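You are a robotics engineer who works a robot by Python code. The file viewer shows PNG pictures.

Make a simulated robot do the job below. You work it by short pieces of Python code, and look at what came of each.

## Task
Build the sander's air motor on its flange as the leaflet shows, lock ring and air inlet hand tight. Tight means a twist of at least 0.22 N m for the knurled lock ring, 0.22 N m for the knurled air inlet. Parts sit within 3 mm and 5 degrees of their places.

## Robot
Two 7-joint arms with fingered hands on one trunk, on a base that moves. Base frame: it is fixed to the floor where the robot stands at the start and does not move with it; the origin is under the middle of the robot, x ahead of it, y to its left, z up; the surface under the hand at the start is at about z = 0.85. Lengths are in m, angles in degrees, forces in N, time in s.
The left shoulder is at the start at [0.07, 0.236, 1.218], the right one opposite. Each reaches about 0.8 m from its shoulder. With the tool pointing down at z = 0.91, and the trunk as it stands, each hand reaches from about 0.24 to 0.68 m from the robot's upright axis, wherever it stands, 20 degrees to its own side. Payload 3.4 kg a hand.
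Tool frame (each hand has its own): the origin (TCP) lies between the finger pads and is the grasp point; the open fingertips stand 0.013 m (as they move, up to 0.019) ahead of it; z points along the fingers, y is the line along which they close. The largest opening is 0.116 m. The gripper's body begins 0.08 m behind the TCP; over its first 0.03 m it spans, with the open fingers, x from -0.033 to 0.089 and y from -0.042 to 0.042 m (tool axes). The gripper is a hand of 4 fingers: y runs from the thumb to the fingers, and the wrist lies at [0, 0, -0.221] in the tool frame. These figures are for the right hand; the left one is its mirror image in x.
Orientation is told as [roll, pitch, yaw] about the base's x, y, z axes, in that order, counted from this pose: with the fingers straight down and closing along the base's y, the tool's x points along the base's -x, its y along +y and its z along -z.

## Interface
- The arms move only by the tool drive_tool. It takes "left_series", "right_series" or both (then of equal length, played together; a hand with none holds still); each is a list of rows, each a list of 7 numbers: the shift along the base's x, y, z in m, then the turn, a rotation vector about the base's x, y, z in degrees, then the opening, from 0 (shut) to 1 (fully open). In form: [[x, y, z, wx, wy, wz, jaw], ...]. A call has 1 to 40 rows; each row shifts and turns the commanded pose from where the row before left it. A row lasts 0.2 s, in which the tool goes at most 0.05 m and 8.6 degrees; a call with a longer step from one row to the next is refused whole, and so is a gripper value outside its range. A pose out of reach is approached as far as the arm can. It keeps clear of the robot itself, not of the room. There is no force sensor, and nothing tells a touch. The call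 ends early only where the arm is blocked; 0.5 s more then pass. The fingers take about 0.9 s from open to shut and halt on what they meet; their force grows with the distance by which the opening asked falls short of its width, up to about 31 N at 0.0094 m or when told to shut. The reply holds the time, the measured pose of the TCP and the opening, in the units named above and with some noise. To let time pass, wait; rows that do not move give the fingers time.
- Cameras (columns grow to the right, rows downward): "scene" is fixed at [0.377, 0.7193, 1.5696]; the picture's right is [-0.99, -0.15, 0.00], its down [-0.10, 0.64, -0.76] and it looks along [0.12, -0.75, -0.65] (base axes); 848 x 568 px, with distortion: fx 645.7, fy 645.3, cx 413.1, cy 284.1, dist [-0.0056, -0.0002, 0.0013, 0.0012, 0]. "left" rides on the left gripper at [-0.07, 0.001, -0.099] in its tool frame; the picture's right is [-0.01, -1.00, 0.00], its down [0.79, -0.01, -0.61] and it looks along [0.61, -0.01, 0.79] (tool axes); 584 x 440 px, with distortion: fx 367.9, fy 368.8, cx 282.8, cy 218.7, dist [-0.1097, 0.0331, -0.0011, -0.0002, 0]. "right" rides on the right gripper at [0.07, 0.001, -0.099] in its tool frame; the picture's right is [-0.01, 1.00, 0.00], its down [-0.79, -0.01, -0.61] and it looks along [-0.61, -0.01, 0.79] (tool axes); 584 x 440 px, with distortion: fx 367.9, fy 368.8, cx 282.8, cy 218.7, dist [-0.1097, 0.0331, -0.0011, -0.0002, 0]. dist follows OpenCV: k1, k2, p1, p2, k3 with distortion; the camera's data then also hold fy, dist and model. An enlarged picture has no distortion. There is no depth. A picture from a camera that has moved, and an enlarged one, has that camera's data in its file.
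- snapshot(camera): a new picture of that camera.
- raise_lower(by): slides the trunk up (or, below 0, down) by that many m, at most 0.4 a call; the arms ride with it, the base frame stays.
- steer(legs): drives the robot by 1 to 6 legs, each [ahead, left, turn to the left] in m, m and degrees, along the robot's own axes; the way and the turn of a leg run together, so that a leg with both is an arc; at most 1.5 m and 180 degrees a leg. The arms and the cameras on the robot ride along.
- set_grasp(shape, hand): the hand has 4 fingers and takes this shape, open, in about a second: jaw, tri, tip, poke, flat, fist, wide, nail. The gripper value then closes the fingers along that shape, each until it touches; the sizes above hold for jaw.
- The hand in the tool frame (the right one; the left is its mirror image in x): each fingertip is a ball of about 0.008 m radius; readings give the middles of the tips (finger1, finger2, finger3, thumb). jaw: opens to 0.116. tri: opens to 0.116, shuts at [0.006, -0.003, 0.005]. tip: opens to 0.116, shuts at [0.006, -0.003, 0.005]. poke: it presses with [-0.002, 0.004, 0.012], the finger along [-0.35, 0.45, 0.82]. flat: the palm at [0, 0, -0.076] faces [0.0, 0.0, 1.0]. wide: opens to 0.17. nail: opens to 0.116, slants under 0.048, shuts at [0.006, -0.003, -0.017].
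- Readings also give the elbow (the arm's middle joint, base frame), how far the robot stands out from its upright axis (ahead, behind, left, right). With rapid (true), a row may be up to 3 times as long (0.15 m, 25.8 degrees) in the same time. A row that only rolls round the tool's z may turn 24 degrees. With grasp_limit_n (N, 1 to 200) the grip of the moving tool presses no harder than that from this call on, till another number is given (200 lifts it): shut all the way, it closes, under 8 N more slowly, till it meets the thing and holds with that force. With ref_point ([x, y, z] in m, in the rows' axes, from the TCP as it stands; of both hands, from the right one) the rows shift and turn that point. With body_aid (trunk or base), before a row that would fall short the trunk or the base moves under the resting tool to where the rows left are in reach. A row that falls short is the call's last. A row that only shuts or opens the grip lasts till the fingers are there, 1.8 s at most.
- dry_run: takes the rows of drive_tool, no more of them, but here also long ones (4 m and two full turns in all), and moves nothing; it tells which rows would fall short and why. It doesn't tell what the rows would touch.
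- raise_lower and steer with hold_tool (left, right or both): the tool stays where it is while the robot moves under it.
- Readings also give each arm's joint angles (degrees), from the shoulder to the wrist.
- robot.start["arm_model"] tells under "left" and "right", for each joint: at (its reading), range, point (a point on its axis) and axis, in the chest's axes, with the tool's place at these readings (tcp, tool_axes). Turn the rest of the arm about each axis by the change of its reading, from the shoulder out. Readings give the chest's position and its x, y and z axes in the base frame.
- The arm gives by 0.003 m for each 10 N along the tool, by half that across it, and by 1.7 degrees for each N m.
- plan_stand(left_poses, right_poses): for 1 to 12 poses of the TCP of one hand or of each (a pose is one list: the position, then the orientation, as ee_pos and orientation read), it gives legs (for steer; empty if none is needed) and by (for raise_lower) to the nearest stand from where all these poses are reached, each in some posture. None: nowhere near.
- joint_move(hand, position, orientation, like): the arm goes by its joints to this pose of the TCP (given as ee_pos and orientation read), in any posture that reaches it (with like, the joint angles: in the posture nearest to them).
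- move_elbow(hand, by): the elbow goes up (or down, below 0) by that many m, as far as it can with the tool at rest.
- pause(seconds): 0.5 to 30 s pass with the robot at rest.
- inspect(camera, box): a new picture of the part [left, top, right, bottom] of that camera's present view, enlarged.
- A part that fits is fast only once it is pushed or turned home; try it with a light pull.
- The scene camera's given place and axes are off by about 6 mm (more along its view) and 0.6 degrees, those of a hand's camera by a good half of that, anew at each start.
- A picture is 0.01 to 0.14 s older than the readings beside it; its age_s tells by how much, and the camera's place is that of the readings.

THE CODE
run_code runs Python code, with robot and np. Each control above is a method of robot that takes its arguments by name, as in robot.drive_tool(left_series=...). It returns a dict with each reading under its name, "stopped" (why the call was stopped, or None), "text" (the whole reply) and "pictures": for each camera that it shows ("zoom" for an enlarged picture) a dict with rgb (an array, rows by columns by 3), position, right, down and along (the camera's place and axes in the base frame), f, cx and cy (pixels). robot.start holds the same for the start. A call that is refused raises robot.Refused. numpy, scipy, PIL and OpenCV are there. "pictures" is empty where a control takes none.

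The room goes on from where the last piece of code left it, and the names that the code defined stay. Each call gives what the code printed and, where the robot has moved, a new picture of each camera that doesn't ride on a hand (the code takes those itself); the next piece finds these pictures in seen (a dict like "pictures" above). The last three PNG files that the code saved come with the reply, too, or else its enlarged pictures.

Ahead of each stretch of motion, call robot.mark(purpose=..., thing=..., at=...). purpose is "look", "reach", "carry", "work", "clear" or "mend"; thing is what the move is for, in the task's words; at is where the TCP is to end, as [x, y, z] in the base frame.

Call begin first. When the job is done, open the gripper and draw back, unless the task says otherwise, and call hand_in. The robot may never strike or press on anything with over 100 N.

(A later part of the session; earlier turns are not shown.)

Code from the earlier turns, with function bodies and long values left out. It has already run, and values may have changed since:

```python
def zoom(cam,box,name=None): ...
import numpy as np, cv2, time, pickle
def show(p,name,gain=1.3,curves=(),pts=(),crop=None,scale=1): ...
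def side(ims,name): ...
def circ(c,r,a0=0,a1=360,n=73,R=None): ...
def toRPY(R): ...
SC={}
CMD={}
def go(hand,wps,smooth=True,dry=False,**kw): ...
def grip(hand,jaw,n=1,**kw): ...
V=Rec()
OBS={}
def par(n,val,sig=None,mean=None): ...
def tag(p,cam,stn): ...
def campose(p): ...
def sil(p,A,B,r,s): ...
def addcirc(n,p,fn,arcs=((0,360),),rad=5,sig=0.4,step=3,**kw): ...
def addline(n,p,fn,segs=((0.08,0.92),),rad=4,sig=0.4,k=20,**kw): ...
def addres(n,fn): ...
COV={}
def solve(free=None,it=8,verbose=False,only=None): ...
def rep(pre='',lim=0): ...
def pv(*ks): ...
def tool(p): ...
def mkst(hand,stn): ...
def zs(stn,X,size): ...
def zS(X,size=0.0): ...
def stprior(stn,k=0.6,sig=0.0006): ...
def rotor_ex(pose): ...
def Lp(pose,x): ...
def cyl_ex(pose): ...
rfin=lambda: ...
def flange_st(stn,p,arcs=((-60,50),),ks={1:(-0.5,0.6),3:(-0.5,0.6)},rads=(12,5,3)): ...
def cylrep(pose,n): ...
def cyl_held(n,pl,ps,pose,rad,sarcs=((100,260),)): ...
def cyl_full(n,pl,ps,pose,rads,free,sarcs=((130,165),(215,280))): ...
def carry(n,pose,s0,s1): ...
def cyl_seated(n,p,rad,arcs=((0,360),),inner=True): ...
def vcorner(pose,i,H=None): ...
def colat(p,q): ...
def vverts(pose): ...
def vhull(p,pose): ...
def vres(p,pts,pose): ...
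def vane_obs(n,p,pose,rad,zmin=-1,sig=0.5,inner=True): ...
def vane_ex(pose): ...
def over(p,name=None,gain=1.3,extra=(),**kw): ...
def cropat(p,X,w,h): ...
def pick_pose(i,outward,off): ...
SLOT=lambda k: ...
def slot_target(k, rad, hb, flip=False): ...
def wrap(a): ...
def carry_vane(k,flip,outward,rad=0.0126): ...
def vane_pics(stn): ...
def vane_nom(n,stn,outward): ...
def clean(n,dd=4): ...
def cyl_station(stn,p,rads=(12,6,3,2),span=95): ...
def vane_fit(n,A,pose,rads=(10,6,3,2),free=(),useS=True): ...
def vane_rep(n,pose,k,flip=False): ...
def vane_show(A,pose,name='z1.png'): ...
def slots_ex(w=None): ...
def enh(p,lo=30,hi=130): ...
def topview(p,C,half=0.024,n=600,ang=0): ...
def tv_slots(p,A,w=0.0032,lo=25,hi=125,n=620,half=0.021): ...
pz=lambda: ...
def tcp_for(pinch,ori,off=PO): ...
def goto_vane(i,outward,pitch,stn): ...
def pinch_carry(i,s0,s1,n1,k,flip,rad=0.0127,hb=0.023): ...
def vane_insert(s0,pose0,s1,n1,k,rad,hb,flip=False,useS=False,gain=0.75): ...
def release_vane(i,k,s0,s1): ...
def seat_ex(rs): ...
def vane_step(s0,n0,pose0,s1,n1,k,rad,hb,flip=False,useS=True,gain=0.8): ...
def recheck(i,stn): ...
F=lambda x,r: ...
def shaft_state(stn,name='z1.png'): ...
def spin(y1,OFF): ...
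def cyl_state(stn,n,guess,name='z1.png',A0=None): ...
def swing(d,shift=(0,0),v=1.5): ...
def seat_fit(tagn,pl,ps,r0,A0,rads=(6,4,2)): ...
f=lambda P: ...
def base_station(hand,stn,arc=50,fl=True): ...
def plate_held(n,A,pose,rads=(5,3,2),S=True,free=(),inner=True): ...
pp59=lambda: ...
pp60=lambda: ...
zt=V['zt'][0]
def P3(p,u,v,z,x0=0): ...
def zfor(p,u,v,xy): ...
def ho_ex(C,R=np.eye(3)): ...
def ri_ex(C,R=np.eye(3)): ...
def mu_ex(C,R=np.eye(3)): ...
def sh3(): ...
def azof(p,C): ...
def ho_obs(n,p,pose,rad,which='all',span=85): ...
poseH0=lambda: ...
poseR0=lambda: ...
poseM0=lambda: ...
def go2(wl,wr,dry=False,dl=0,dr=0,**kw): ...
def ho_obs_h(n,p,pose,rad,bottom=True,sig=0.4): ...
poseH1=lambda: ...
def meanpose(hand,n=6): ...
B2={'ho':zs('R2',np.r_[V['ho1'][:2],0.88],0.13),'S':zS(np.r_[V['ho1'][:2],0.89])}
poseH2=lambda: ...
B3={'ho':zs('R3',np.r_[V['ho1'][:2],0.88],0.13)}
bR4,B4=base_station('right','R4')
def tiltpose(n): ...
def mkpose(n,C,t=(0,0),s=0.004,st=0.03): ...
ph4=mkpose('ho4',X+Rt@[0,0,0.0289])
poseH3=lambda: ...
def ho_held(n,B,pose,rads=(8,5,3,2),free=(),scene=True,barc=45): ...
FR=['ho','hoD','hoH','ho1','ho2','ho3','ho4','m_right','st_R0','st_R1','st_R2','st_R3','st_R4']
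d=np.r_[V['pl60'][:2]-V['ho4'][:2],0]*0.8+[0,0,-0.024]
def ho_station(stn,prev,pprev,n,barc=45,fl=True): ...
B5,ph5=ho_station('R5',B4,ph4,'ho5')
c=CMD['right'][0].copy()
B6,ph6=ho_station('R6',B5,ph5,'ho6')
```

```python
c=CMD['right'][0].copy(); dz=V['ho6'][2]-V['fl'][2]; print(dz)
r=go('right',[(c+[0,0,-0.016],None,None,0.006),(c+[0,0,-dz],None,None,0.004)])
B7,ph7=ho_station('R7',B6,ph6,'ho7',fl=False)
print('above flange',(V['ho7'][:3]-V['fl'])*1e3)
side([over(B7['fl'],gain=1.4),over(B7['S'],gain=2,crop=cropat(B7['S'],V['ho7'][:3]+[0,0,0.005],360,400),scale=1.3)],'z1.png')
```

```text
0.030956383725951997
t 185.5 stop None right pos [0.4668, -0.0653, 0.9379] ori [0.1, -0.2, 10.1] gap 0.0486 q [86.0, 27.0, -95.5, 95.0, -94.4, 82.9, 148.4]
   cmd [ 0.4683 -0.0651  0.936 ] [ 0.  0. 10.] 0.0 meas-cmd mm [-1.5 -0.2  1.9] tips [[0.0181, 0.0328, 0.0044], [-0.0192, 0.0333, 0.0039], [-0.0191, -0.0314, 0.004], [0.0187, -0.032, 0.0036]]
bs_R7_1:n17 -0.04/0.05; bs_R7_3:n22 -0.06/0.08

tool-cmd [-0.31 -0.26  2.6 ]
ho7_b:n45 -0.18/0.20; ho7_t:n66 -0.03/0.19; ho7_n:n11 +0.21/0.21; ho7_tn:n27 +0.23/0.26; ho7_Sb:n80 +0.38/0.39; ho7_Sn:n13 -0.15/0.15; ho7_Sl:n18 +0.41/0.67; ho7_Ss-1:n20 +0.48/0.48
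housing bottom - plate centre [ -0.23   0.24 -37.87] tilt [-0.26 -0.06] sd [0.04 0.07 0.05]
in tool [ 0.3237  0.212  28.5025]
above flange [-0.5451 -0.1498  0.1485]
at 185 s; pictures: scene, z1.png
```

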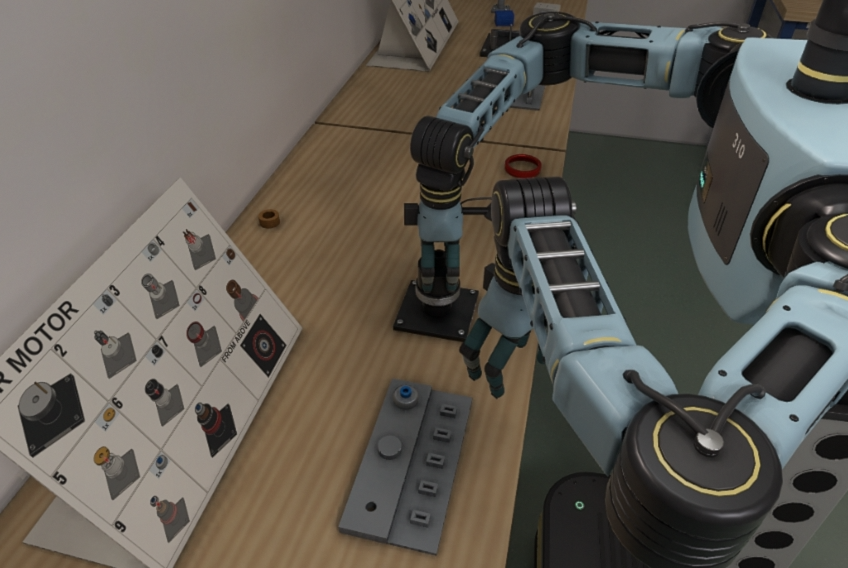

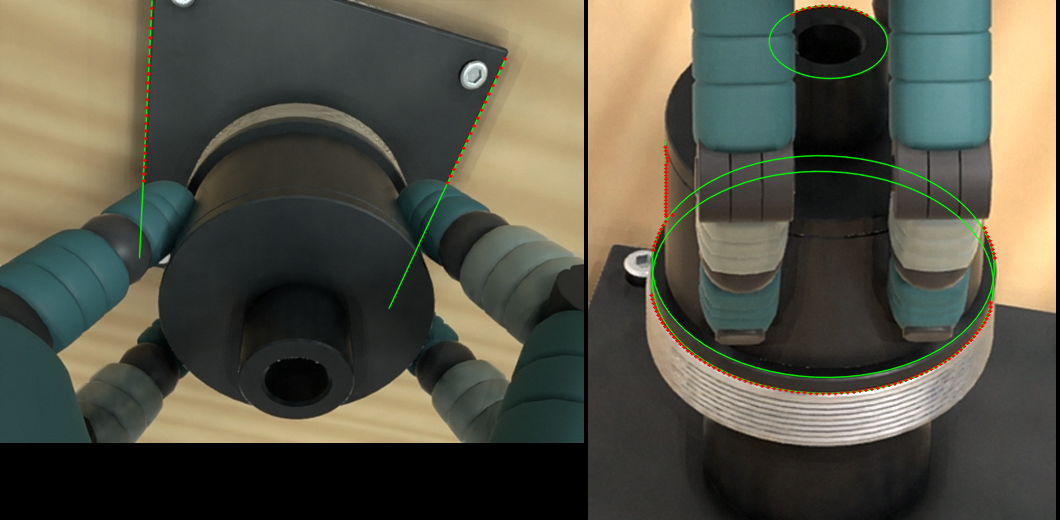

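```python
c=CMD['right'][0].copy()
r=go('right',[(c+[0.00035,0.0001,-0.0004],None,None,0.003)],smooth=False)
robot.mark(purpose='clear',thing='housing',at=[0.468,-0.065,1.0])
r=go('right',[(None,None,0.5,0.01),(None,None,0.72,0.01)],smooth=False)
b,B8=base_station('right','R8',fl=False); B8['ho']=zs('R8',tool(B8['fl'])[0],0.12); B8['S']=zS(V['ho7'][:3]+[0,0,0.01])
ph8=mkpose('ho8',V['ho7'][:3],st=0.004); ho_held('ho8',B8,ph8,rads=(5,3,2))
print('above flange',(V['ho8'][:3]-V['fl'])*1e3)
c=CMD['right'][0].copy()
WR=[(c+[0,0,0.065],[0,0,25],0.8,0.025),([0.35,-0.52,0.97],[0,0,150],0.88,0.04,8.4),([0.344,-0.5525,0.925],[0,0,165],0.88,0.025)]
go('right',WR,dry=True)
side([over(B8['ho'],gain=1.6),over(B8['S'],gain=2,crop=cropat(B8['S'],V['ho8'][:3]+[0,0,0.005],360,400),scale=1.3)],'z1.png')
```

```text
t 186.3 stop None right pos [0.4669, -0.065, 0.9375] ori [0.1, -0.2, 10.1] gap 0.0486 q [85.9, 26.9, -95.5, 94.9, -94.5, 82.9, 148.3]
   cmd [ 0.4687 -0.065   0.9356] [ 0.  0. 10.] 0.0 meas-cmd mm [-1.8  0.   1.9] tips [[0.0189, 0.0311, 0.0038], [-0.0183, 0.0324, 0.0038], [-0.0191, -0.0314, 0.004], [0.0187, -0.032, 0.0036]]
t 188.3 stop None right pos [0.4669, -0.0648, 0.9374] ori [0.1, -0.2, 10.1] gap 0.0823 q [85.9, 26.9, -95.5, 94.9, -94.5, 82.9, 148.4]
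   cmd [ 0.4687 -0.065   0.9356] [ 0.  0. 10.] 0.72 meas-cmd mm [-1.8  0.2  1.8] tips [[0.0194, 0.049, 0.0045], [-0.0185, 0.0492, 0.0031], [-0.0194, -0.0493, 0.0047], [0.0176, -0.05, 0.0054]]
bs_R8_1:n28 -0.04/0.07; bs_R8_3:n35 -0.05/0.10

tool-cmd [-0.41 -0.06  2.55]
ho8_b:n45 -0.49/0.49; ho8_t:n66 +0.01/0.26; ho8_n:n11 +0.18/0.18; ho8_tn:n29 +0.18/0.32; ho8_Sb:n63 +0.25/0.27; ho8_Sn:n12 -0.65/0.65; ho8_Sl:n17 +0.81/1.03; ho8_Ss-1:n20 +1.04/1.04
housing bottom - plate centre [  0.09   0.32 -38.03] tilt [-0.05 -0.2 ] sd [0.04 0.07 0.04]
above flange [-0.2228 -0.0707 -0.0181]
22 rows: every row is in reach
at 188 s; pictures: scene, z1.png
```

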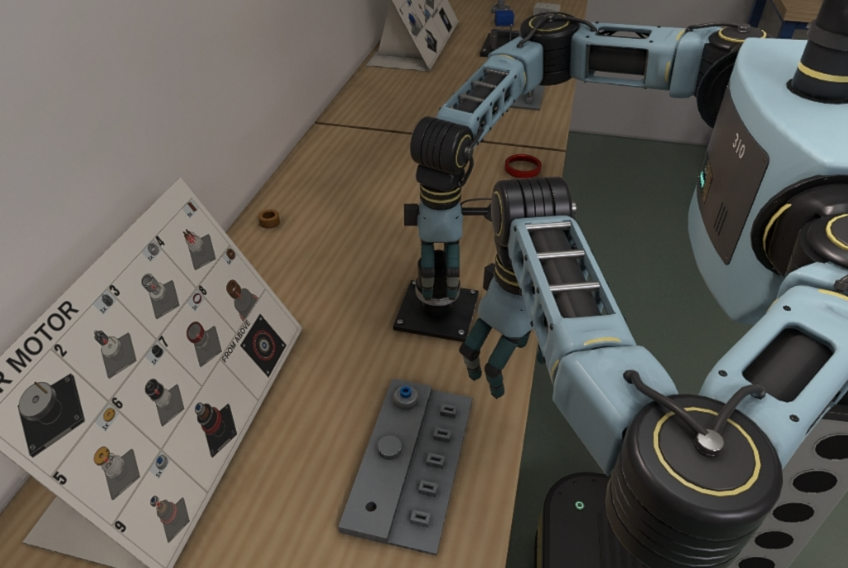

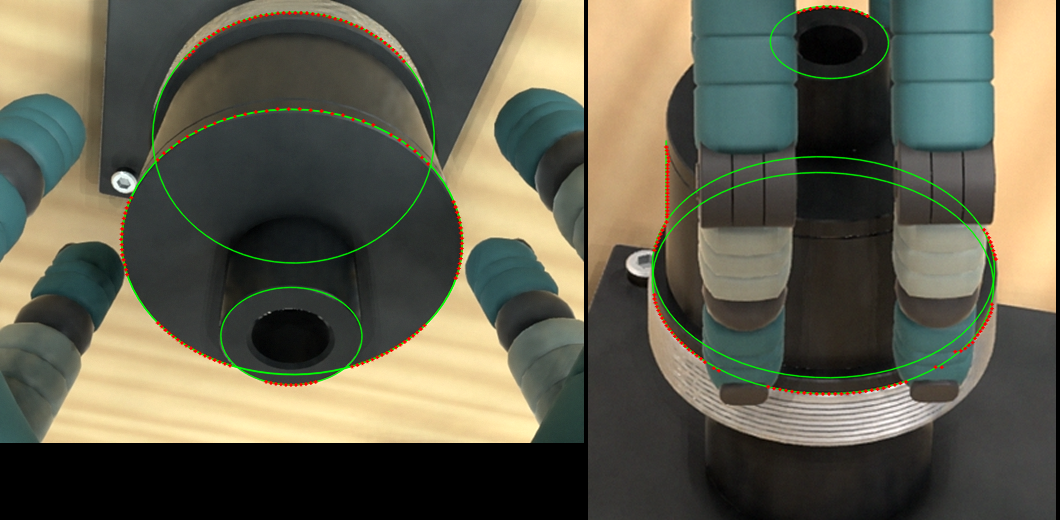

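```python
robot.mark(purpose='reach',thing='lock ring',at=[0.343,-0.5525,0.865])
r=go('right',WR)
b=mkst('right','R9'); stprior('R9',0.7,0.001)
par('ri1',[V['ri'][0],V['ri'][1]+0.0045,0.8497],[0.01,0.01,0.003]); poseR1=lambda:(V['ri1'],np.eye(3))
B9={'ri':zs('R9',V['ri1']+[0,0,0.008],0.15),'full':tag(zoom('right',[0,0,584,440]),'right','R9'),'S':zS(V['fl']+[0,0,0.025])}
side([over(B9['ri'],gain=1.5,extra=ri_ex(V['ri1'])),over(B9['full'],gain=1.5),over(B9['S'],gain=1.8,extra=ho_ex(V['ho8'][:3]),scale=0.78)],'z1.png')
```

```text
t 194.2 stop None right pos [0.3426, -0.5508, 0.9257] ori [-0.2, -0.3, 164.8] gap 0.1016 q [79.8, 100.9, -92.4, 98.4, -89.7, 77.6, -77.4]
   cmd [ 0.344  -0.5525  0.925 ] [  0.   0. 165.] 0.88 meas-cmd mm [-1.4  1.7  0.7] tips [[0.0189, 0.0585, 0.0053], [-0.0195, 0.0594, 0.0055], [-0.0191, -0.0593, 0.0046], [0.0179, -0.0592, 0.0049]]
at 194 s; pictures: scene, z1.png
```

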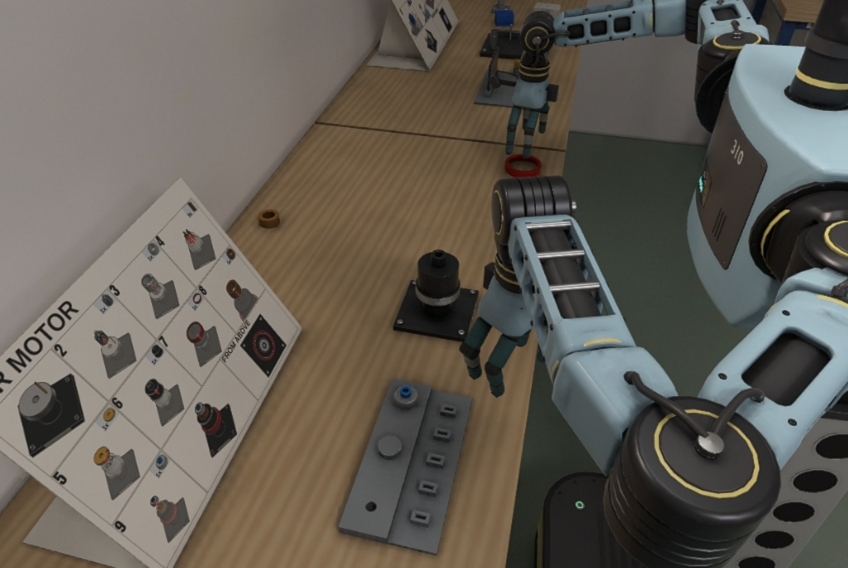

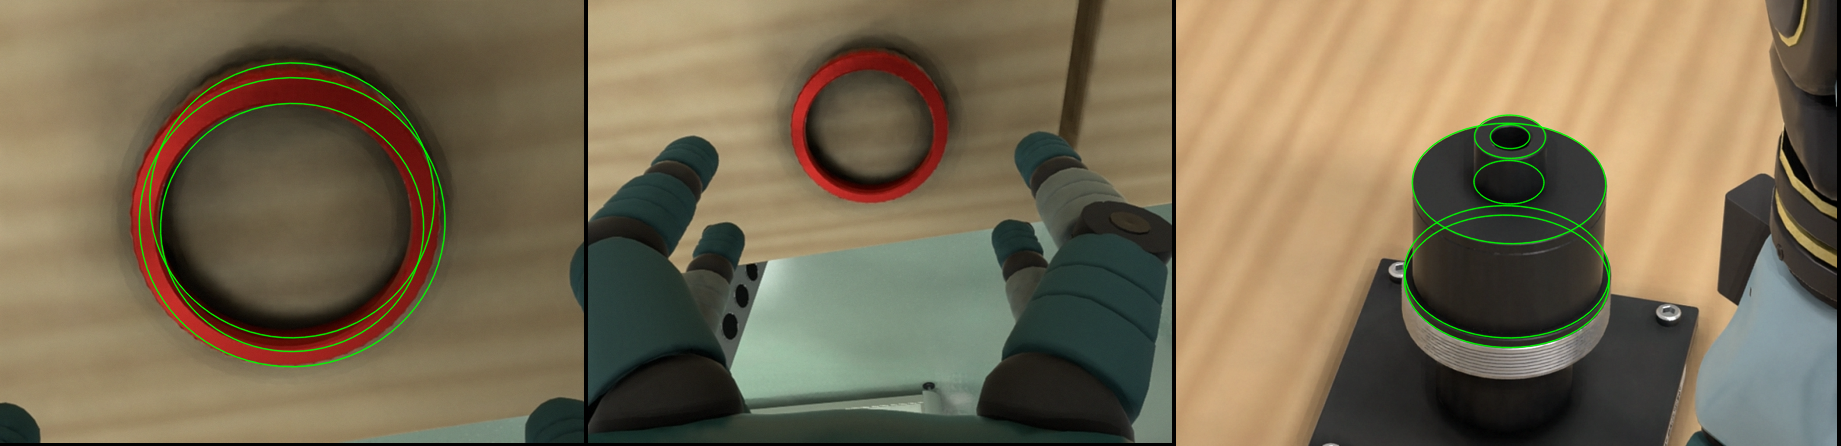

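```python
par('riB',[0.036],[0.003])
RED=(-0.55,1,0.3)
def ri_obs(n,p,pose,rad,outer_far=((100,260),),outer_near=((-60,60),),bore=True,inner=((-70,70),)):
    C,R=pose(); o,_=campose(p); v=R.T@(o-C); az=np.degrees(np.arctan2(v[1],v[0])); A=lambda a:tuple((az+x,az+y) for x,y in a)
    top=lambda:Lp(pose,[0,0,V['riH'][0]])
    if outer_far: addcirc(n+'_t',p,lambda:(top(),V['riD'][0],pose()[1]),arcs=A(outer_far),rad=rad,pol=1,ch=RED,step=1.5,sig=0.6,thr=1.0)
    if outer_near: addcirc(n+'_b',p,lambda:(Lp(pose,[0,0,0]),V['riD'][0],pose()[1]),arcs=A(outer_near),rad=rad,pol=1,ch=RED,step=1.5,sig=0.6,thr=1.0)
    if inner: addcirc(n+'_i',p,lambda:(top(),V['riD'][1],pose()[1]),arcs=A(inner),rad=rad,pol=-1,ch=RED,step=2,thr=1.0)
    if bore: addcirc(n+'_o',p,lambda:(Lp(pose,[0,0,0]),V['riB'][0],pose()[1]),arcs=A(((130,230),)),rad=rad,pol=-1,ch=RED,step=2,thr=0.5,sig=0.8)
V['ri1'][1]+=0.002; V['riD'][1]=0.033
for rad in(10,6,3,2):
    ri_obs('riR9',B9['ri'],poseR1,rad); solve(free=['ri1','riD','riH','riB','ri'],only=['riR9','riS'])
rep('riR9');rep('riS'); pv('ri1','riD','riH','riB','ri'); X,Rt=tool(B9['ri']); print('tool',X,toRPY(Rt),'tool-cmd',(X-CMD['right'][0])*1e3,'ring in tool',Rt.T@(V['ri1']-X)*1e3)
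zz=zs('R9',V['ri1']+[-0.03,0.01,0.008],0.045)
side([over(B9['ri'],gain=1.8,scale=1.6),show(zz,None,gain=2.2,scale=1.6)],'z1.png')
```

```text
riR9_t:n106 +0.35/0.35; riR9_b:n65 -0.40/0.97; riR9_i:n70 +0.01/0.54; riR9_o:n50 -0.00/0.22
riS_b:n49 +0.06/0.15; riS_t:n53 +0.01/0.15; riS_i:n40 +0.00/0.06
ri1 [ 342.64 -550.78  848.03] +- [0.13 0.07 0.32]
riD [39.44 34.06] +- [0.08 0.07]
riH [15.98] +- [0.12]
riB [36.82] +- [0.15]
ri [ 342.77 -557.27] +- [0.07 0.17]
tool [ 0.344  -0.5505  0.9277] [ -0.3028  -0.2396 164.7636] tool-cmd [-0.0381  1.9744  2.7003] ring in tool [-0.8764  1.0158 79.6744]
at 194 s; pictures: z1.png
```

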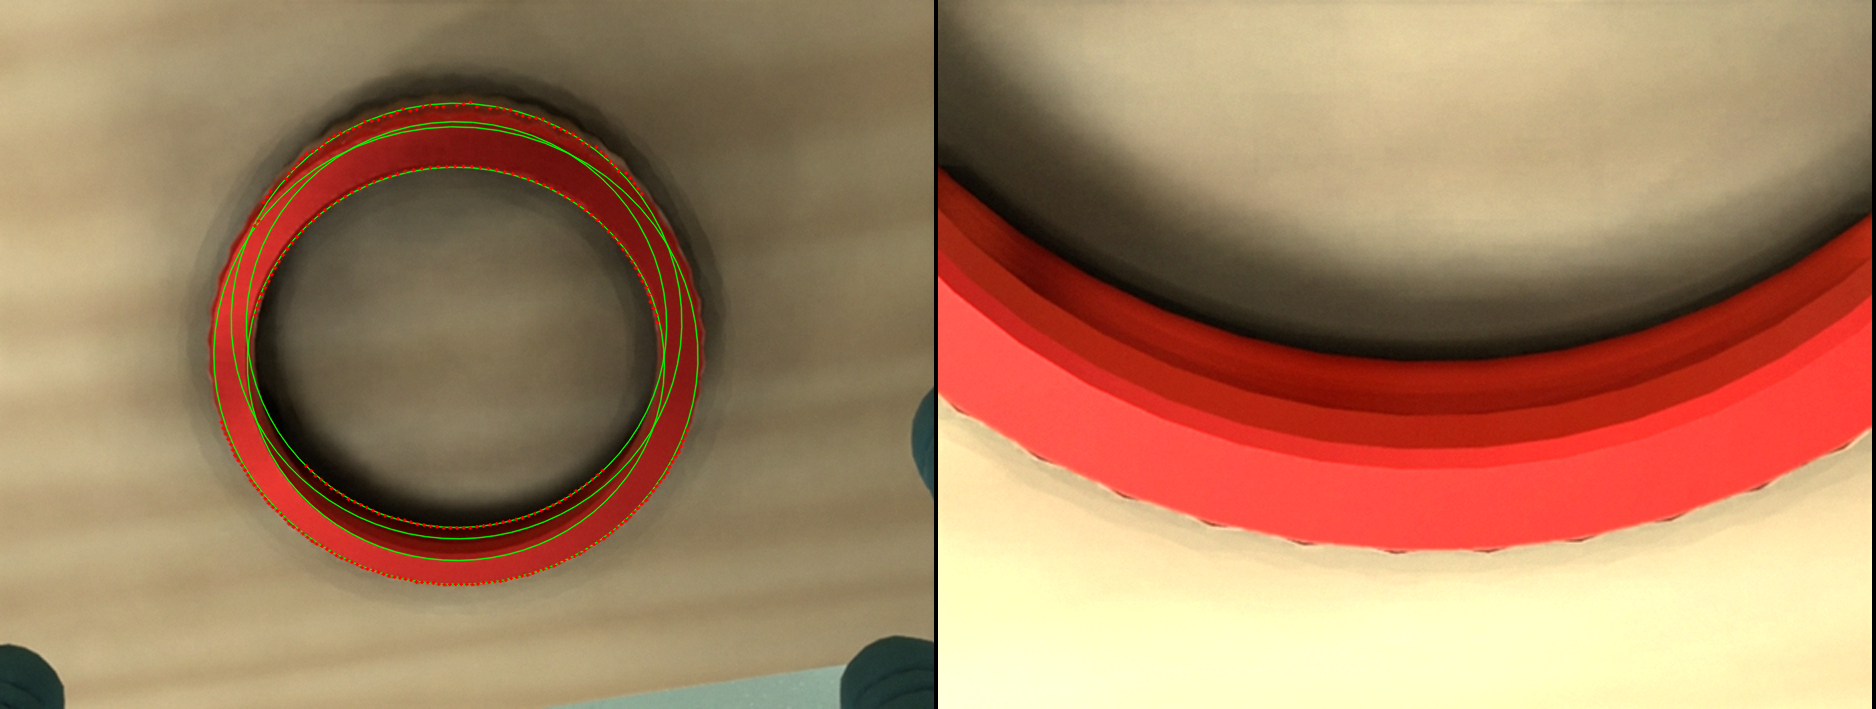

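```python
for k_ in [k_ for k_ in OBS if k_.startswith(('riR9','riS_i'))]: OBS.pop(k_)
par('riL',[0.033,0.0152,0.013],[0.002,0.0004,0.001]); par('riH',[0.016],[0.0002]); par('riT',[0.0397],[0.001])
def ri_obs(n,p,pose,rad,outer=((75,285),),inner=((-95,95),),bore=((135,225),),near=None,sig=0.4):
    C,R=pose(); o,_=campose(p); v=R.T@(o-C); az=np.degrees(np.arctan2(v[1],v[0])); A=lambda a:tuple((az+x,az+y) for x,y in a)
    if outer: addcirc(n+'_t',p,lambda:(Lp(pose,[0,0,V['riH'][0]]),V['riT'][0],pose()[1]),arcs=A(outer),rad=rad,pol=1,ch=(-1,0.9,0.3),step=1.5,sig=sig*1.3,thr=2.0)
    if inner: addcirc(n+'_i',p,lambda:(Lp(pose,[0,0,V['riL'][1]]),V['riL'][0],pose()[1]),arcs=A(inner),rad=rad,pol=1,ch=(1,-0.9,-0.3),step=2,thr=2.0,sig=sig)
    if bore: addcirc(n+'_o',p,lambda:(Lp(pose,[0,0,0]),V['riB'][0],pose()[1]),arcs=A(bore),rad=rad,pol=1,ch=(1,-0.9,-0.3),step=2,thr=1.0,sig=sig*2)
    if near: addcirc(n+'_tn',p,lambda:(Lp(pose,[0,0,V['riH'][0]]),V['riT'][0],pose()[1]),arcs=A(near),rad=rad,pol=-1,ch=(1,0,0),step=1.5,sig=sig*2,thr=1.0)
for rad in(6,4,3,2):
    ri_obs('riR9',B9['ri'],poseR1,rad,inner=((-75,75),),near=((-60,60),)); ri_obs('riS2',SC['ring'],poseR0,min(rad,3),outer=None,inner=((-80,80),),bore=((140,220),))
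    solve(free=['ri1','riD','riH','riB','ri','riL','riT'],only=['riR9','riS'])
rep('riR9');rep('riS'); pv('ri1','riD','riH','riB','ri','riL','riT'); print('ring-tool',(V['ri1']-X)*1e3)
side([over(B9['ri'],gain=1.8,scale=1.6),over(SC['ring'],gain=1.6,crop=cropat(SC['ring'],np.r_[V['ri'],zt+0.01],260,200),scale=3)],'z1.png')
```

```text
riR9_t:n140 +0.22/0.22; riR9_i:n75 +0.01/0.18; riR9_o:n45 -0.02/0.21; riR9_tn:n47 -0.29/0.30
riS_b:n49 +0.09/0.14; riS_t:n53 -0.05/0.14; riS2_i:n80 -0.04/0.16; riS2_o:n40 +0.21/0.21
ri1 [ 343.34 -550.95  848.62] +- [0.29 0.1  0.72]
riD [39.44 33.5 ] +- [0.11 4.  ]
riH [15.99] +- [0.15]
riB [37.25] +- [0.18]
ri [ 342.77 -557.3 ] +- [0.07 0.16]
riL [33.46 15.52 13.  ] +- [0.15 0.16 1.  ]
riT [39.68] +- [0.17]
ring-tool [ -0.6257  -0.4229 -79.0785]
at 194 s; pictures: z1.png
```

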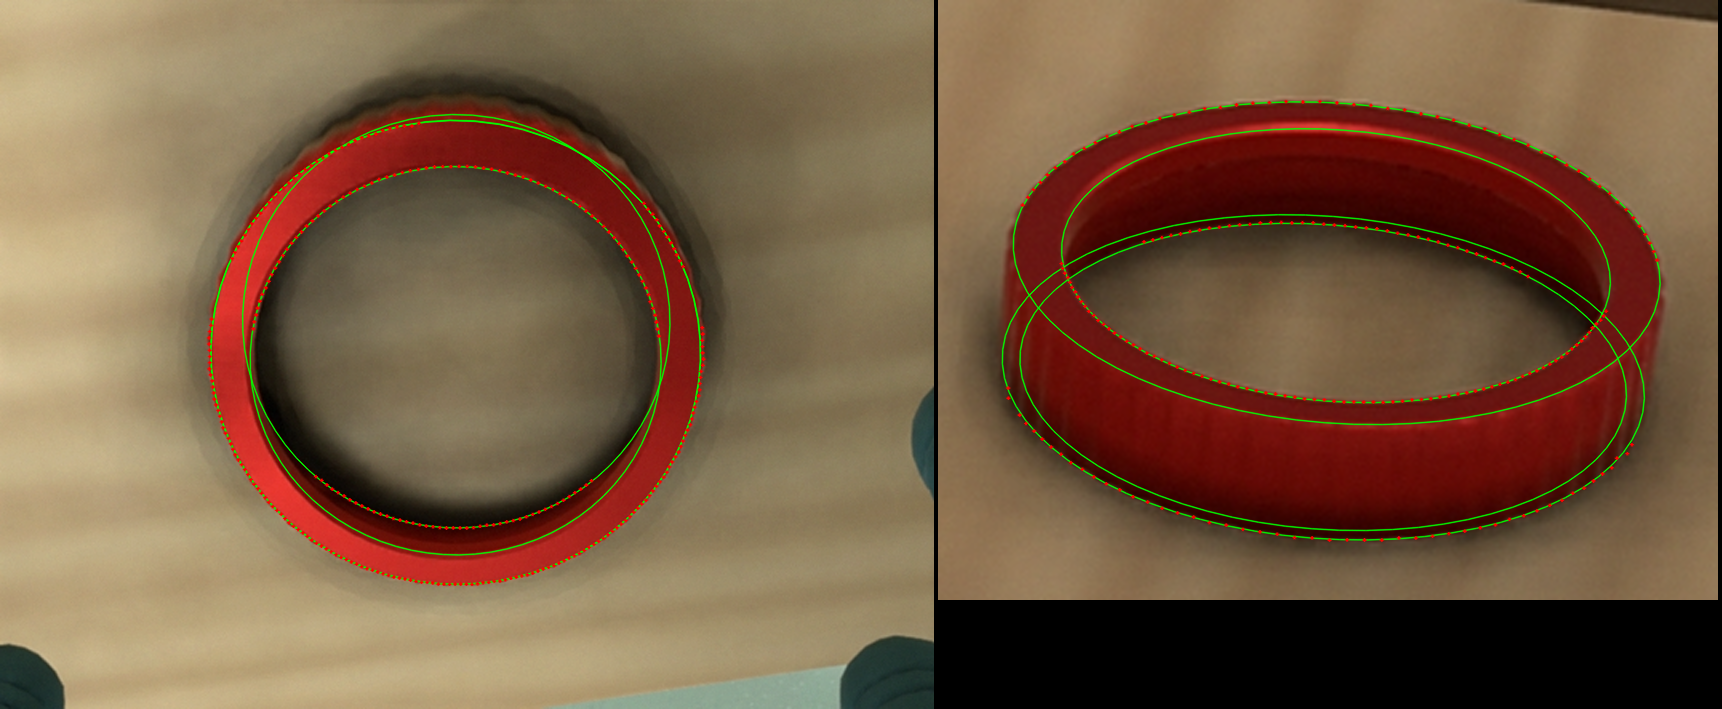

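```python
r=go('right',[([0.3440,-0.5523,0.885],None,0.8,0.025),([0.3440,-0.5523,0.8638],None,0.74,0.012)])
b=mkst('right','R10'); stprior('R10',0.7,0.001)
par('ri2',V['ri1'],[0.01,0.01,0.005]); poseR2=lambda:(V['ri2'],np.eye(3))
B10={'ri':zs('R10',V['ri1']+[0,0,0.010],0.14),'S':zS(V['ri1']+[0,0,0.02])}
for rad in(12,6,4,3,2):
    ri_obs('riR10',B10['ri'],poseR2,rad,outer=((75,100),(135,225),(260,285)),inner=((-75,75),),near=((-45,45),) if rad<5 else None); solve(free=['ri2'],only=['riR10'])
addres('ri12',lambda:(V['ri1']-V['ri2'])/0.0001)
solve(free=['ri1','ri2','riD','riH','riB','ri','riL','riT','st_R9','st_R10'],only=['riR9','riS','riR10','ri12'])
rep('riR'); pv('ri1','ri2','riD','riH','riB','ri','riL','riT','st_R9','st_R10'); X,Rt=tool(B10['ri']); print('tool',X,toRPY(Rt),'tool-cmd',(X-CMD['right'][0])*1e3,'ring in tool',Rt.T@(V['ri2']-X)*1e3)
side([over(B10['ri'],gain=1.8,scale=1.4),over(B10['S'],gain=1.8,crop=cropat(B10['S'],np.r_[V['ri'],zt+0.02],300,220),scale=2.8)],'z1.png')
```

```text
t 195.8 stop None right pos [0.3418, -0.5523, 0.865] ori [-0.2, -0.3, 164.8] gap 0.086 q [74.7, 96.2, -99.6, 93.7, -89.6, 65.3, -77.6]
   cmd [ 0.344  -0.5523  0.8638] [  0.   0. 165.] 0.74 meas-cmd mm [-2.2  0.   1.2] tips [[0.0191, 0.0504, 0.0048], [-0.0191, 0.0504, 0.0047], [-0.0193, -0.0494, 0.0055], [0.0173, -0.0513, 0.005]]
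riR9_t:n140 +0.11/0.19; riR9_i:n75 +0.17/0.21; riR9_o:n45 +0.01/0.17; riR9_tn:n47 -0.81/0.81; riR10_t:n90 -0.25/0.49; riR10_i:n60 -0.41/0.41; riR10_o:n45 +0.04/0.27; riR10_tn:n9 +0.80/0.80
ri1 [ 343.85 -552.29  846.98] +- [0.75 0.71 0.86]
ri2 [ 343.86 -552.29  846.99] +- [0.75 0.71 0.86]
riD [39.51 33.5 ] +- [0.11 4.  ]
riH [15.89] +- [0.15]
riB [37.34] +- [0.17]
ri [ 342.77 -557.33] +- [0.07 0.16]
riL [33.53 15.59 13.  ] +- [0.14 0.15 1.  ]
riT [39.9] +- [0.16]
st_R9 [ 0.72 -1.39 -1.09 -0.1  -0.15 -0.  ] +- [0.71 0.71 0.71 1.33 1.34 1.4 ]
st_R10 [-0.19 -0.79 -1.74  1.05  0.35  0.  ] +- [0.71 0.71 0.7  1.32 1.34 1.4 ]
tool [ 0.3431 -0.5519  0.8639] [ -0.3475  -0.3267 164.7977] tool-cmd [-0.9349  0.3554  0.1292] ring in tool [ 0.9497  0.2268 16.9354]
at 196 s; pictures: scene, z1.png
```

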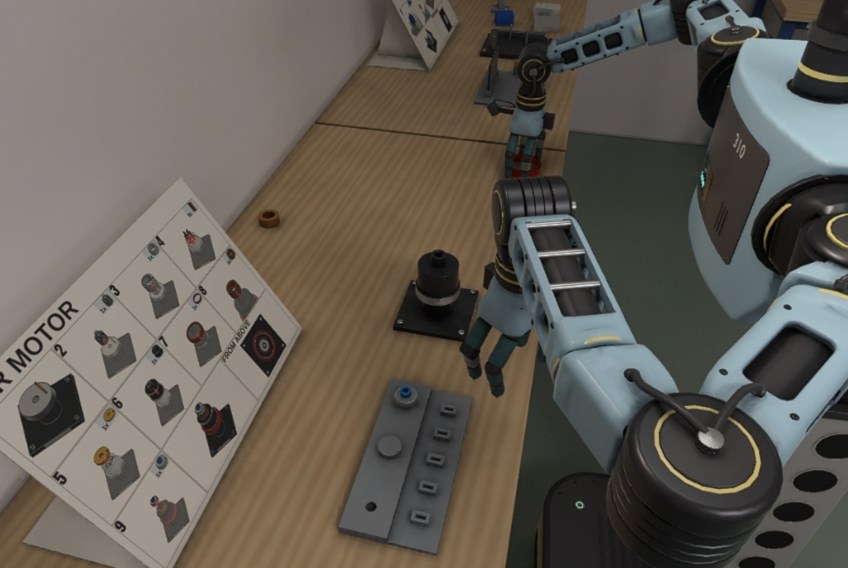

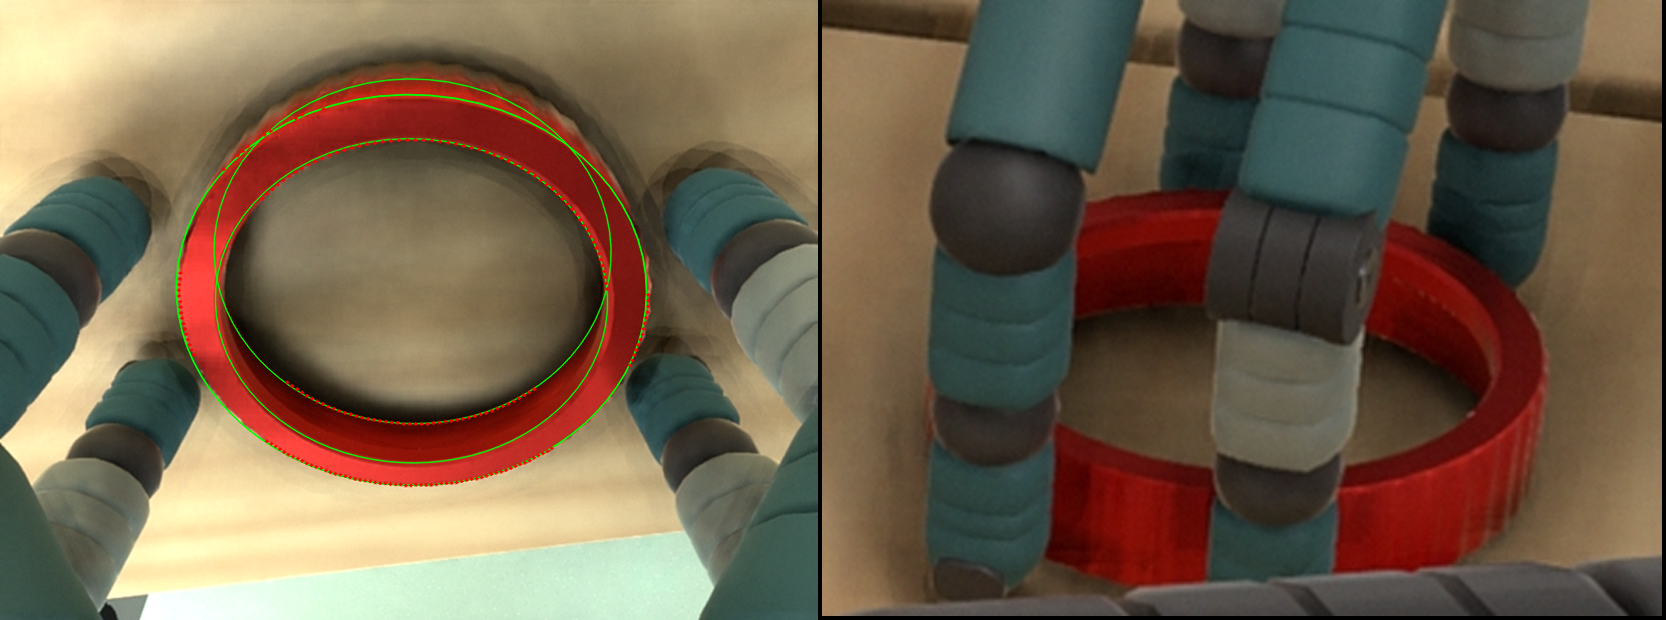

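```python
c=CMD['right'][0].copy()
r=go('right',[(c+[0.0004,0,-0.001],None,0.68,0.003)],smooth=False)
r=grip('right',0.0,grasp_limit_n=12)
b=mkst('right','R11'); stprior('R11',0.7,0.001); B11={'ri':zs('R11',V['ri2']+[0,0,0.010],0.14)}
c=CMD['right'][0].copy()
W=[(c+[0,0,0.04],[0,0,175],None,0.018),([0.45,-0.17,1.002],[0,0,290],None,0.04,8.4),([0.4684,-0.0651,1.002],[0,0,315],None,0.028,8.4),([0.4684,-0.0651,0.974],None,None,0.012)]
t=go('right',W,dry=True)
if 0.06<r['right_finger_gap']<0.074 and t.startswith('every'):
    robot.mark(purpose='carry',thing='lock ring',at=[0.4684,-0.0651,0.925])
    r=go('right',W)
    b,B12=base_station('right','R12',fl=False)
    X,Rt=tool(B12['fl']); B12['ri']=zs('R12',X+Rt@[0,0,0.006],0.14); B12['S']=zS(X+Rt@[0,0,0.02])
    side([over(B11['ri'],gain=1.6),over(B12['fl'],gain=1.6,extra=ho_ex(V['ho8'][:3])),over(B12['S'],gain=1.8,scale=0.78)],'z1.png')
```

```text
t 196.6 stop None right pos [0.3412, -0.5522, 0.864] ori [-0.2, -0.3, 164.8] gap 0.0745 q [74.6, 96.1, -99.7, 93.6, -89.7, 65.1, -77.5]
   cmd [ 0.3444 -0.5523  0.8628] [  0.   0. 165.] 0.68 meas-cmd mm [-3.2  0.1  1.2] tips [[0.0194, 0.0442, 0.0048], [-0.0191, 0.0447, 0.0058], [-0.0193, -0.0444, 0.0051], [0.0172, -0.0452, 0.0049]]
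t 197.9 stop None right pos [0.341, -0.5522, 0.8641] ori [-0.2, -0.3, 164.8] gap 0.0639 q [74.6, 96.1, -99.7, 93.6, -89.7, 65.1, -77.5]
   cmd [ 0.3444 -0.5523  0.8628] [  0.   0. 165.] 0.0 meas-cmd mm [-3.4  0.1  1.3] tips [[0.0185, 0.0419, 0.0042], [-0.0187, 0.0409, 0.0054], [-0.0194, -0.0402, 0.0051], [0.0193, -0.0402, 0.0037]]
24 rows: every row is in reach
t 204.2 stop None right pos [0.467, -0.0663, 0.9756] ori [-0.2, -0.1, -45.1] gap 0.0635 q [86.1, 27.6, -88.8, 95.9, -93.7, 89.8, -156.5]
   cmd [ 0.4684 -0.0651  0.974 ] [  0.   0. 315.] 0.0 meas-cmd mm [-1.4 -1.2  1.6] tips [[0.0191, 0.0406, 0.0043], [-0.0187, 0.0409, 0.0054], [-0.0194, -0.0402, 0.0051], [0.0193, -0.0402, 0.0037]]
bs_R12_0:n9 -0.04/0.06; bs_R12_1:n26 +0.01/0.09; bs_R12_2:n23 +0.02/0.27; bs_R12_3:n11 -0.03/0.03

tool-cmd [ 0.38 -1.25  1.78]
at 204 s; pictures: scene, z1.png
```

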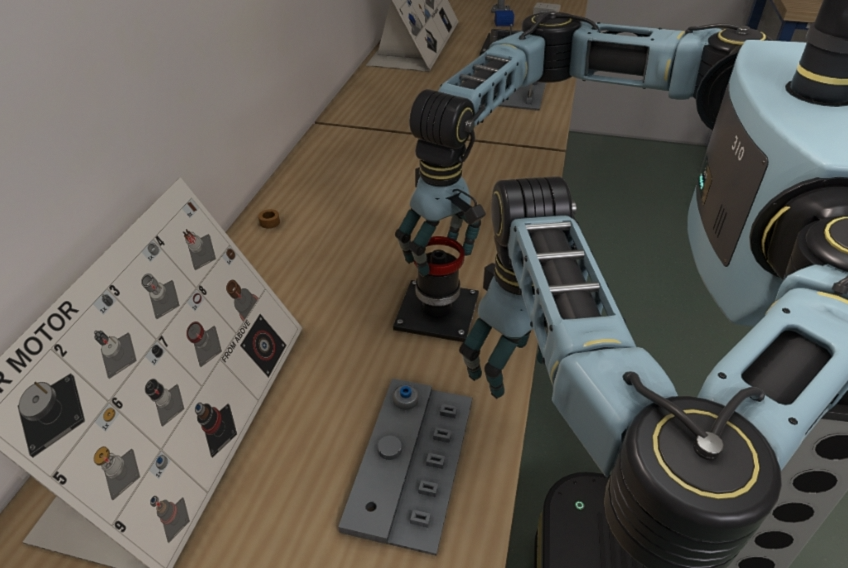

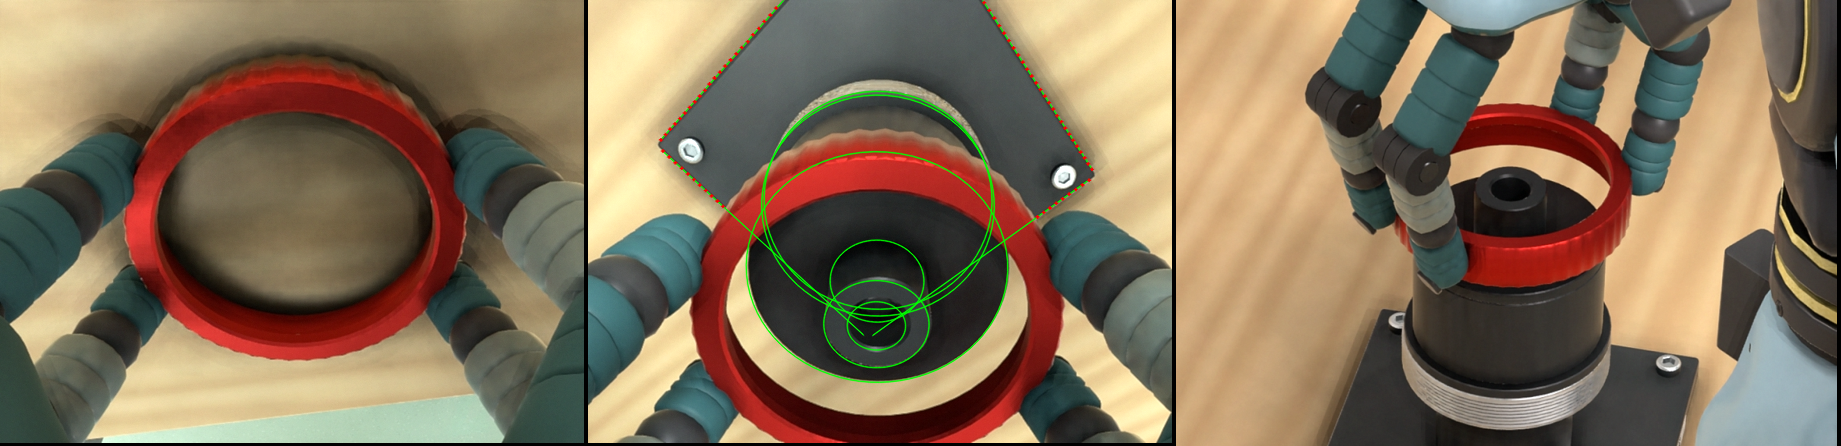

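```python
def ring_fit(n,B,pose,rads=(8,5,3,2),free=(),hous=True,Sarcs=None):
    for rad in rads:
        ri_obs(n+'_H',B['ri'],pose,rad,outer=((80,102),(135,225),(258,280)),inner=((-80,80),),near=None,bore=((140,220),) if hous else None)
        p=B['S']; C,R=pose(); az=azof(p,C); A=lambda a:tuple((az+x,az+y) for x,y in a)
        Sa=Sarcs or dict(b=((-10,75),),t=((75,120),(145,185)),i=((-10,80),),o=((130,190),))
        addcirc(n+'_Sb',p,lambda:(Lp(pose,[0,0,0]),V['riD'][0],pose()[1]),arcs=A(Sa['b']),rad=rad,pol=1,ch=(-1,0.9,0.3),step=1.5,thr=2,sig=0.6)
        if Sa.get('t'): addcirc(n+'_St',p,lambda:(Lp(pose,[0,0,V['riH'][0]]),V['riT'][0],pose()[1]),arcs=A(Sa['t']),rad=rad,pol=1,ch=(-0.6,1,0.3),step=1.5,thr=2,sig=0.6)
        if Sa.get('i'): addcirc(n+'_Si',p,lambda:(Lp(pose,[0,0,V['riL'][1]]),V['riL'][0],pose()[1]),arcs=A(Sa['i']),rad=rad,pol=1,ch=(1,-0.9,-0.3),step=2,thr=2)
        if Sa.get('o'): addcirc(n+'_So',p,lambda:(Lp(pose,[0,0,0]),V['riB'][0],pose()[1]),arcs=A(Sa['o']),rad=rad,pol=-1,ch=(0,1,0),step=2,thr=2,sig=0.6)
        solve(free=[n]+list(free))
    rep(n+'_'); print('ring bottom - flange',np.round((V[n][:3]-V['fl'])*1e3,2),'tilt',np.round(np.degrees(V[n][3:5]),2),'sd',np.round(COV[n][:3]*1e3,2))
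pr12=mkpose('rg12',X+Rt@[0.0005,0,0.015],st=0.02)
ring_fit('rg12',B12,pr12)
p=B12['ri']; az=azof(p,V['fl'])
addcirc('hoR12_t',p,lambda:(Lp(ph8,[0,0,V['hoH'][1]]),V['hoD'][1],ph8()[1]),arcs=((az+80,az+280),),rad=3,pol=1,step=2)
par('ri3',V['ri2'],[0.01,0.01,0.005]); poseR3=lambda:(V['ri3'],np.eye(3))
for rad in(8,4,2):
    ri_obs('riR11',B11['ri'],poseR3,rad,outer=((80,102),(135,225),(258,280)),inner=((-75,75),)); solve(free=['ri3'],only=['riR11'])
solve(free=['rg12','st_R12','ri1','ri2','ri3','riD','riH','riB','ri','riL','riT','st_R9','st_R10'])
ring_fit('rg12',B12,pr12,rads=(2,)); rep('hoR12'); pv('riD','riH','riB','riL','riT','ri2','st_R12')
for b_,po in((B11,poseR3),(B12,pr12)):
    X,Rt=tool(b_['ri']); C,R=po(); print('in tool',Rt.T@(C-X)*1e3,'axis',np.degrees(Rt.T@R[:,2])[:2])
side([over(B12['ri'],gain=1.6,scale=1.3),over(B12['S'],gain=1.8,crop=cropat(B12['S'],V['rg12'][:3],380,300),scale=2)],'z1.png')
```

```text
rg12_H_t:n69 -0.70/0.72; rg12_H_i:n54 -0.09/0.29; rg12_H_o:n40 +0.93/0.93; rg12_Sb:n55 +0.04/0.21; rg12_St:n48 -0.32/0.62; rg12_Si:n45 -0.16/0.25; rg12_So:n30 +0.63/0.63
ring bottom - flange [-0.3  -0.58 51.16] tilt [0.34 0.28] sd [0.06 0.05 0.06]
rg12_H_t:n88 -0.34/0.37; rg12_H_i:n76 -0.31/0.37; rg12_H_o:n40 +0.32/0.32; rg12_Sb:n55 +0.02/0.25; rg12_St:n47 -0.14/0.39; rg12_Si:n45 +0.07/0.28; rg12_So:n30 +0.26/0.26
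ring bottom - flange [-0.08 -0.78 51.2 ] tilt [ 0.23 -0.28] sd [0.06 0.06 0.06]
hoR12_t:n99 -0.22/0.22
riD [39.57 33.5 ] +- [0.09 4.  ]
riH [15.79] +- [0.12]
riB [37.3] +- [0.14]
riL [33.3 15.4 13. ] +- [0.09 0.12 1.  ]
riT [39.69] +- [0.11]
ri2 [ 344.23 -552.42  847.73] +- [0.73 0.71 0.77]
st_R12 [ 0.86 -0.82  0.48  1.65 -1.6   0.81] +- [0.08 0.1  0.11 0.85 0.72 0.99]
in tool [ 0.308   0.473  15.5065] axis [-0.2641 -0.2687]
in tool [ 0.7675  0.3084 15.0844] axis [-0.0429 -0.3369]
at 204 s; pictures: z1.png
```

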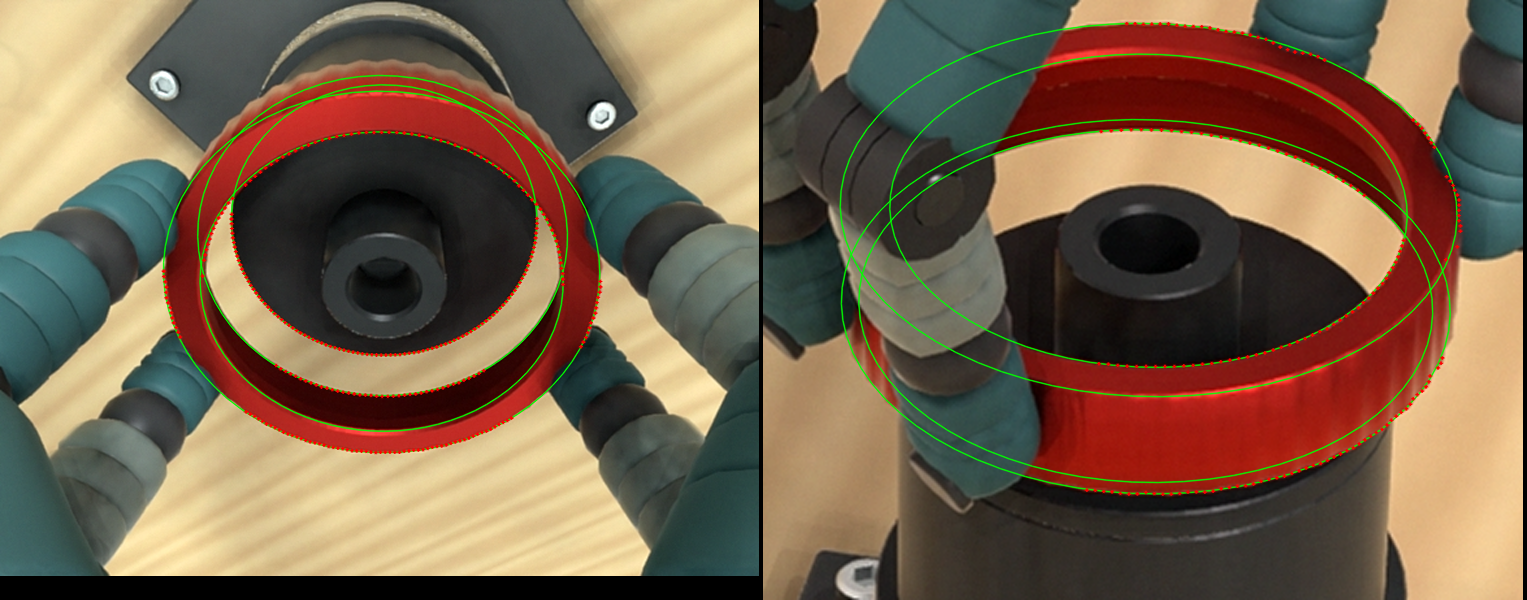

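```python
c=CMD['right'][0].copy(); d=np.array([-0.00005,0.0006,0])
r=go('right',[(c+d+[0,0,-0.012],None,None,0.008),(c+d+[0,0,-0.024],None,None,0.005),(c+d+[0,0,-0.0495],None,None,0.008)])
def ring_station(stn,prev,pprev,n,Sarcs=None,hand=True):
    b,B=base_station('right',stn,fl=False); Xp,Rp=tool(prev['ri']); X,Rt=tool(B['fl']); B['ri']=zs(stn,X+Rt@[0,0,0.0],0.14); C,R=pprev()
    C2=X+Rt@Rp.T@(C-Xp); a=Rt@Rp.T@R[:,2]; po=mkpose(n,C2,(-a[1],a[0]),st=0.006,s=0.002); B['S']=zS(C2+[0,0,0.015])
    p=B['ri']; az=azof(p,V['fl'])
    for rad in(5,3,2):
        addcirc('ho'+stn+'_t',p,lambda:(Lp(ph8,[0,0,V['hoH'][1]]),V['hoD'][1],ph8()[1]),arcs=((az+120,az+155),(az+205,az+240)),rad=rad,pol=1,step=2)
        addcirc('ho'+stn+'_n',p,lambda:(Lp(ph8,[0,0,V['hoH'][2]]),V['hoD'][2],ph8()[1]),arcs=((az+140,az+220),),rad=rad,pol=1,step=4,sig=0.8)
        solve(free=['st_'+stn])
    rep('ho'+stn); return B,po
B13,pr13=ring_station('R13',B12,pr12,'rg13')
side([over(B13['ri'],gain=1.6,scale=1.3,extra=ri_ex(*pr13())),over(B13['S'],gain=1.8,crop=cropat(B13['S'],V['rg13'][:3]+[0,0,0.01],380,300),scale=2,extra=ri_ex(*pr13()))],'z1.png')
```

```text
t 206.7 stop None right pos [0.4675, -0.0647, 0.9262] ori [0.0, -0.1, -45.2] gap 0.0635 q [81.7, 26.7, -92.0, 94.2, -98.0, 84.9, -156.9]
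   cmd [ 0.4683 -0.0645  0.9245] [  0.   0. 315.] 0.0 meas-cmd mm [-0.8 -0.2  1.7] tips [[0.0191, 0.0406, 0.0043], [-0.0187, 0.0409, 0.0054], [-0.0194, -0.0402, 0.0051], [0.0193, -0.0402, 0.0037]]
bs_R13_1:n28 -0.02/0.05; bs_R13_2:n26 +0.05/0.31; bs_R13_3:n4 -0.04/0.04

tool-cmd [ 0.43 -1.04  2.12]
hoR13_t:n30 -0.06/0.17; hoR13_n:n20 +0.17/0.17
at 207 s; pictures: scene, z1.png
```

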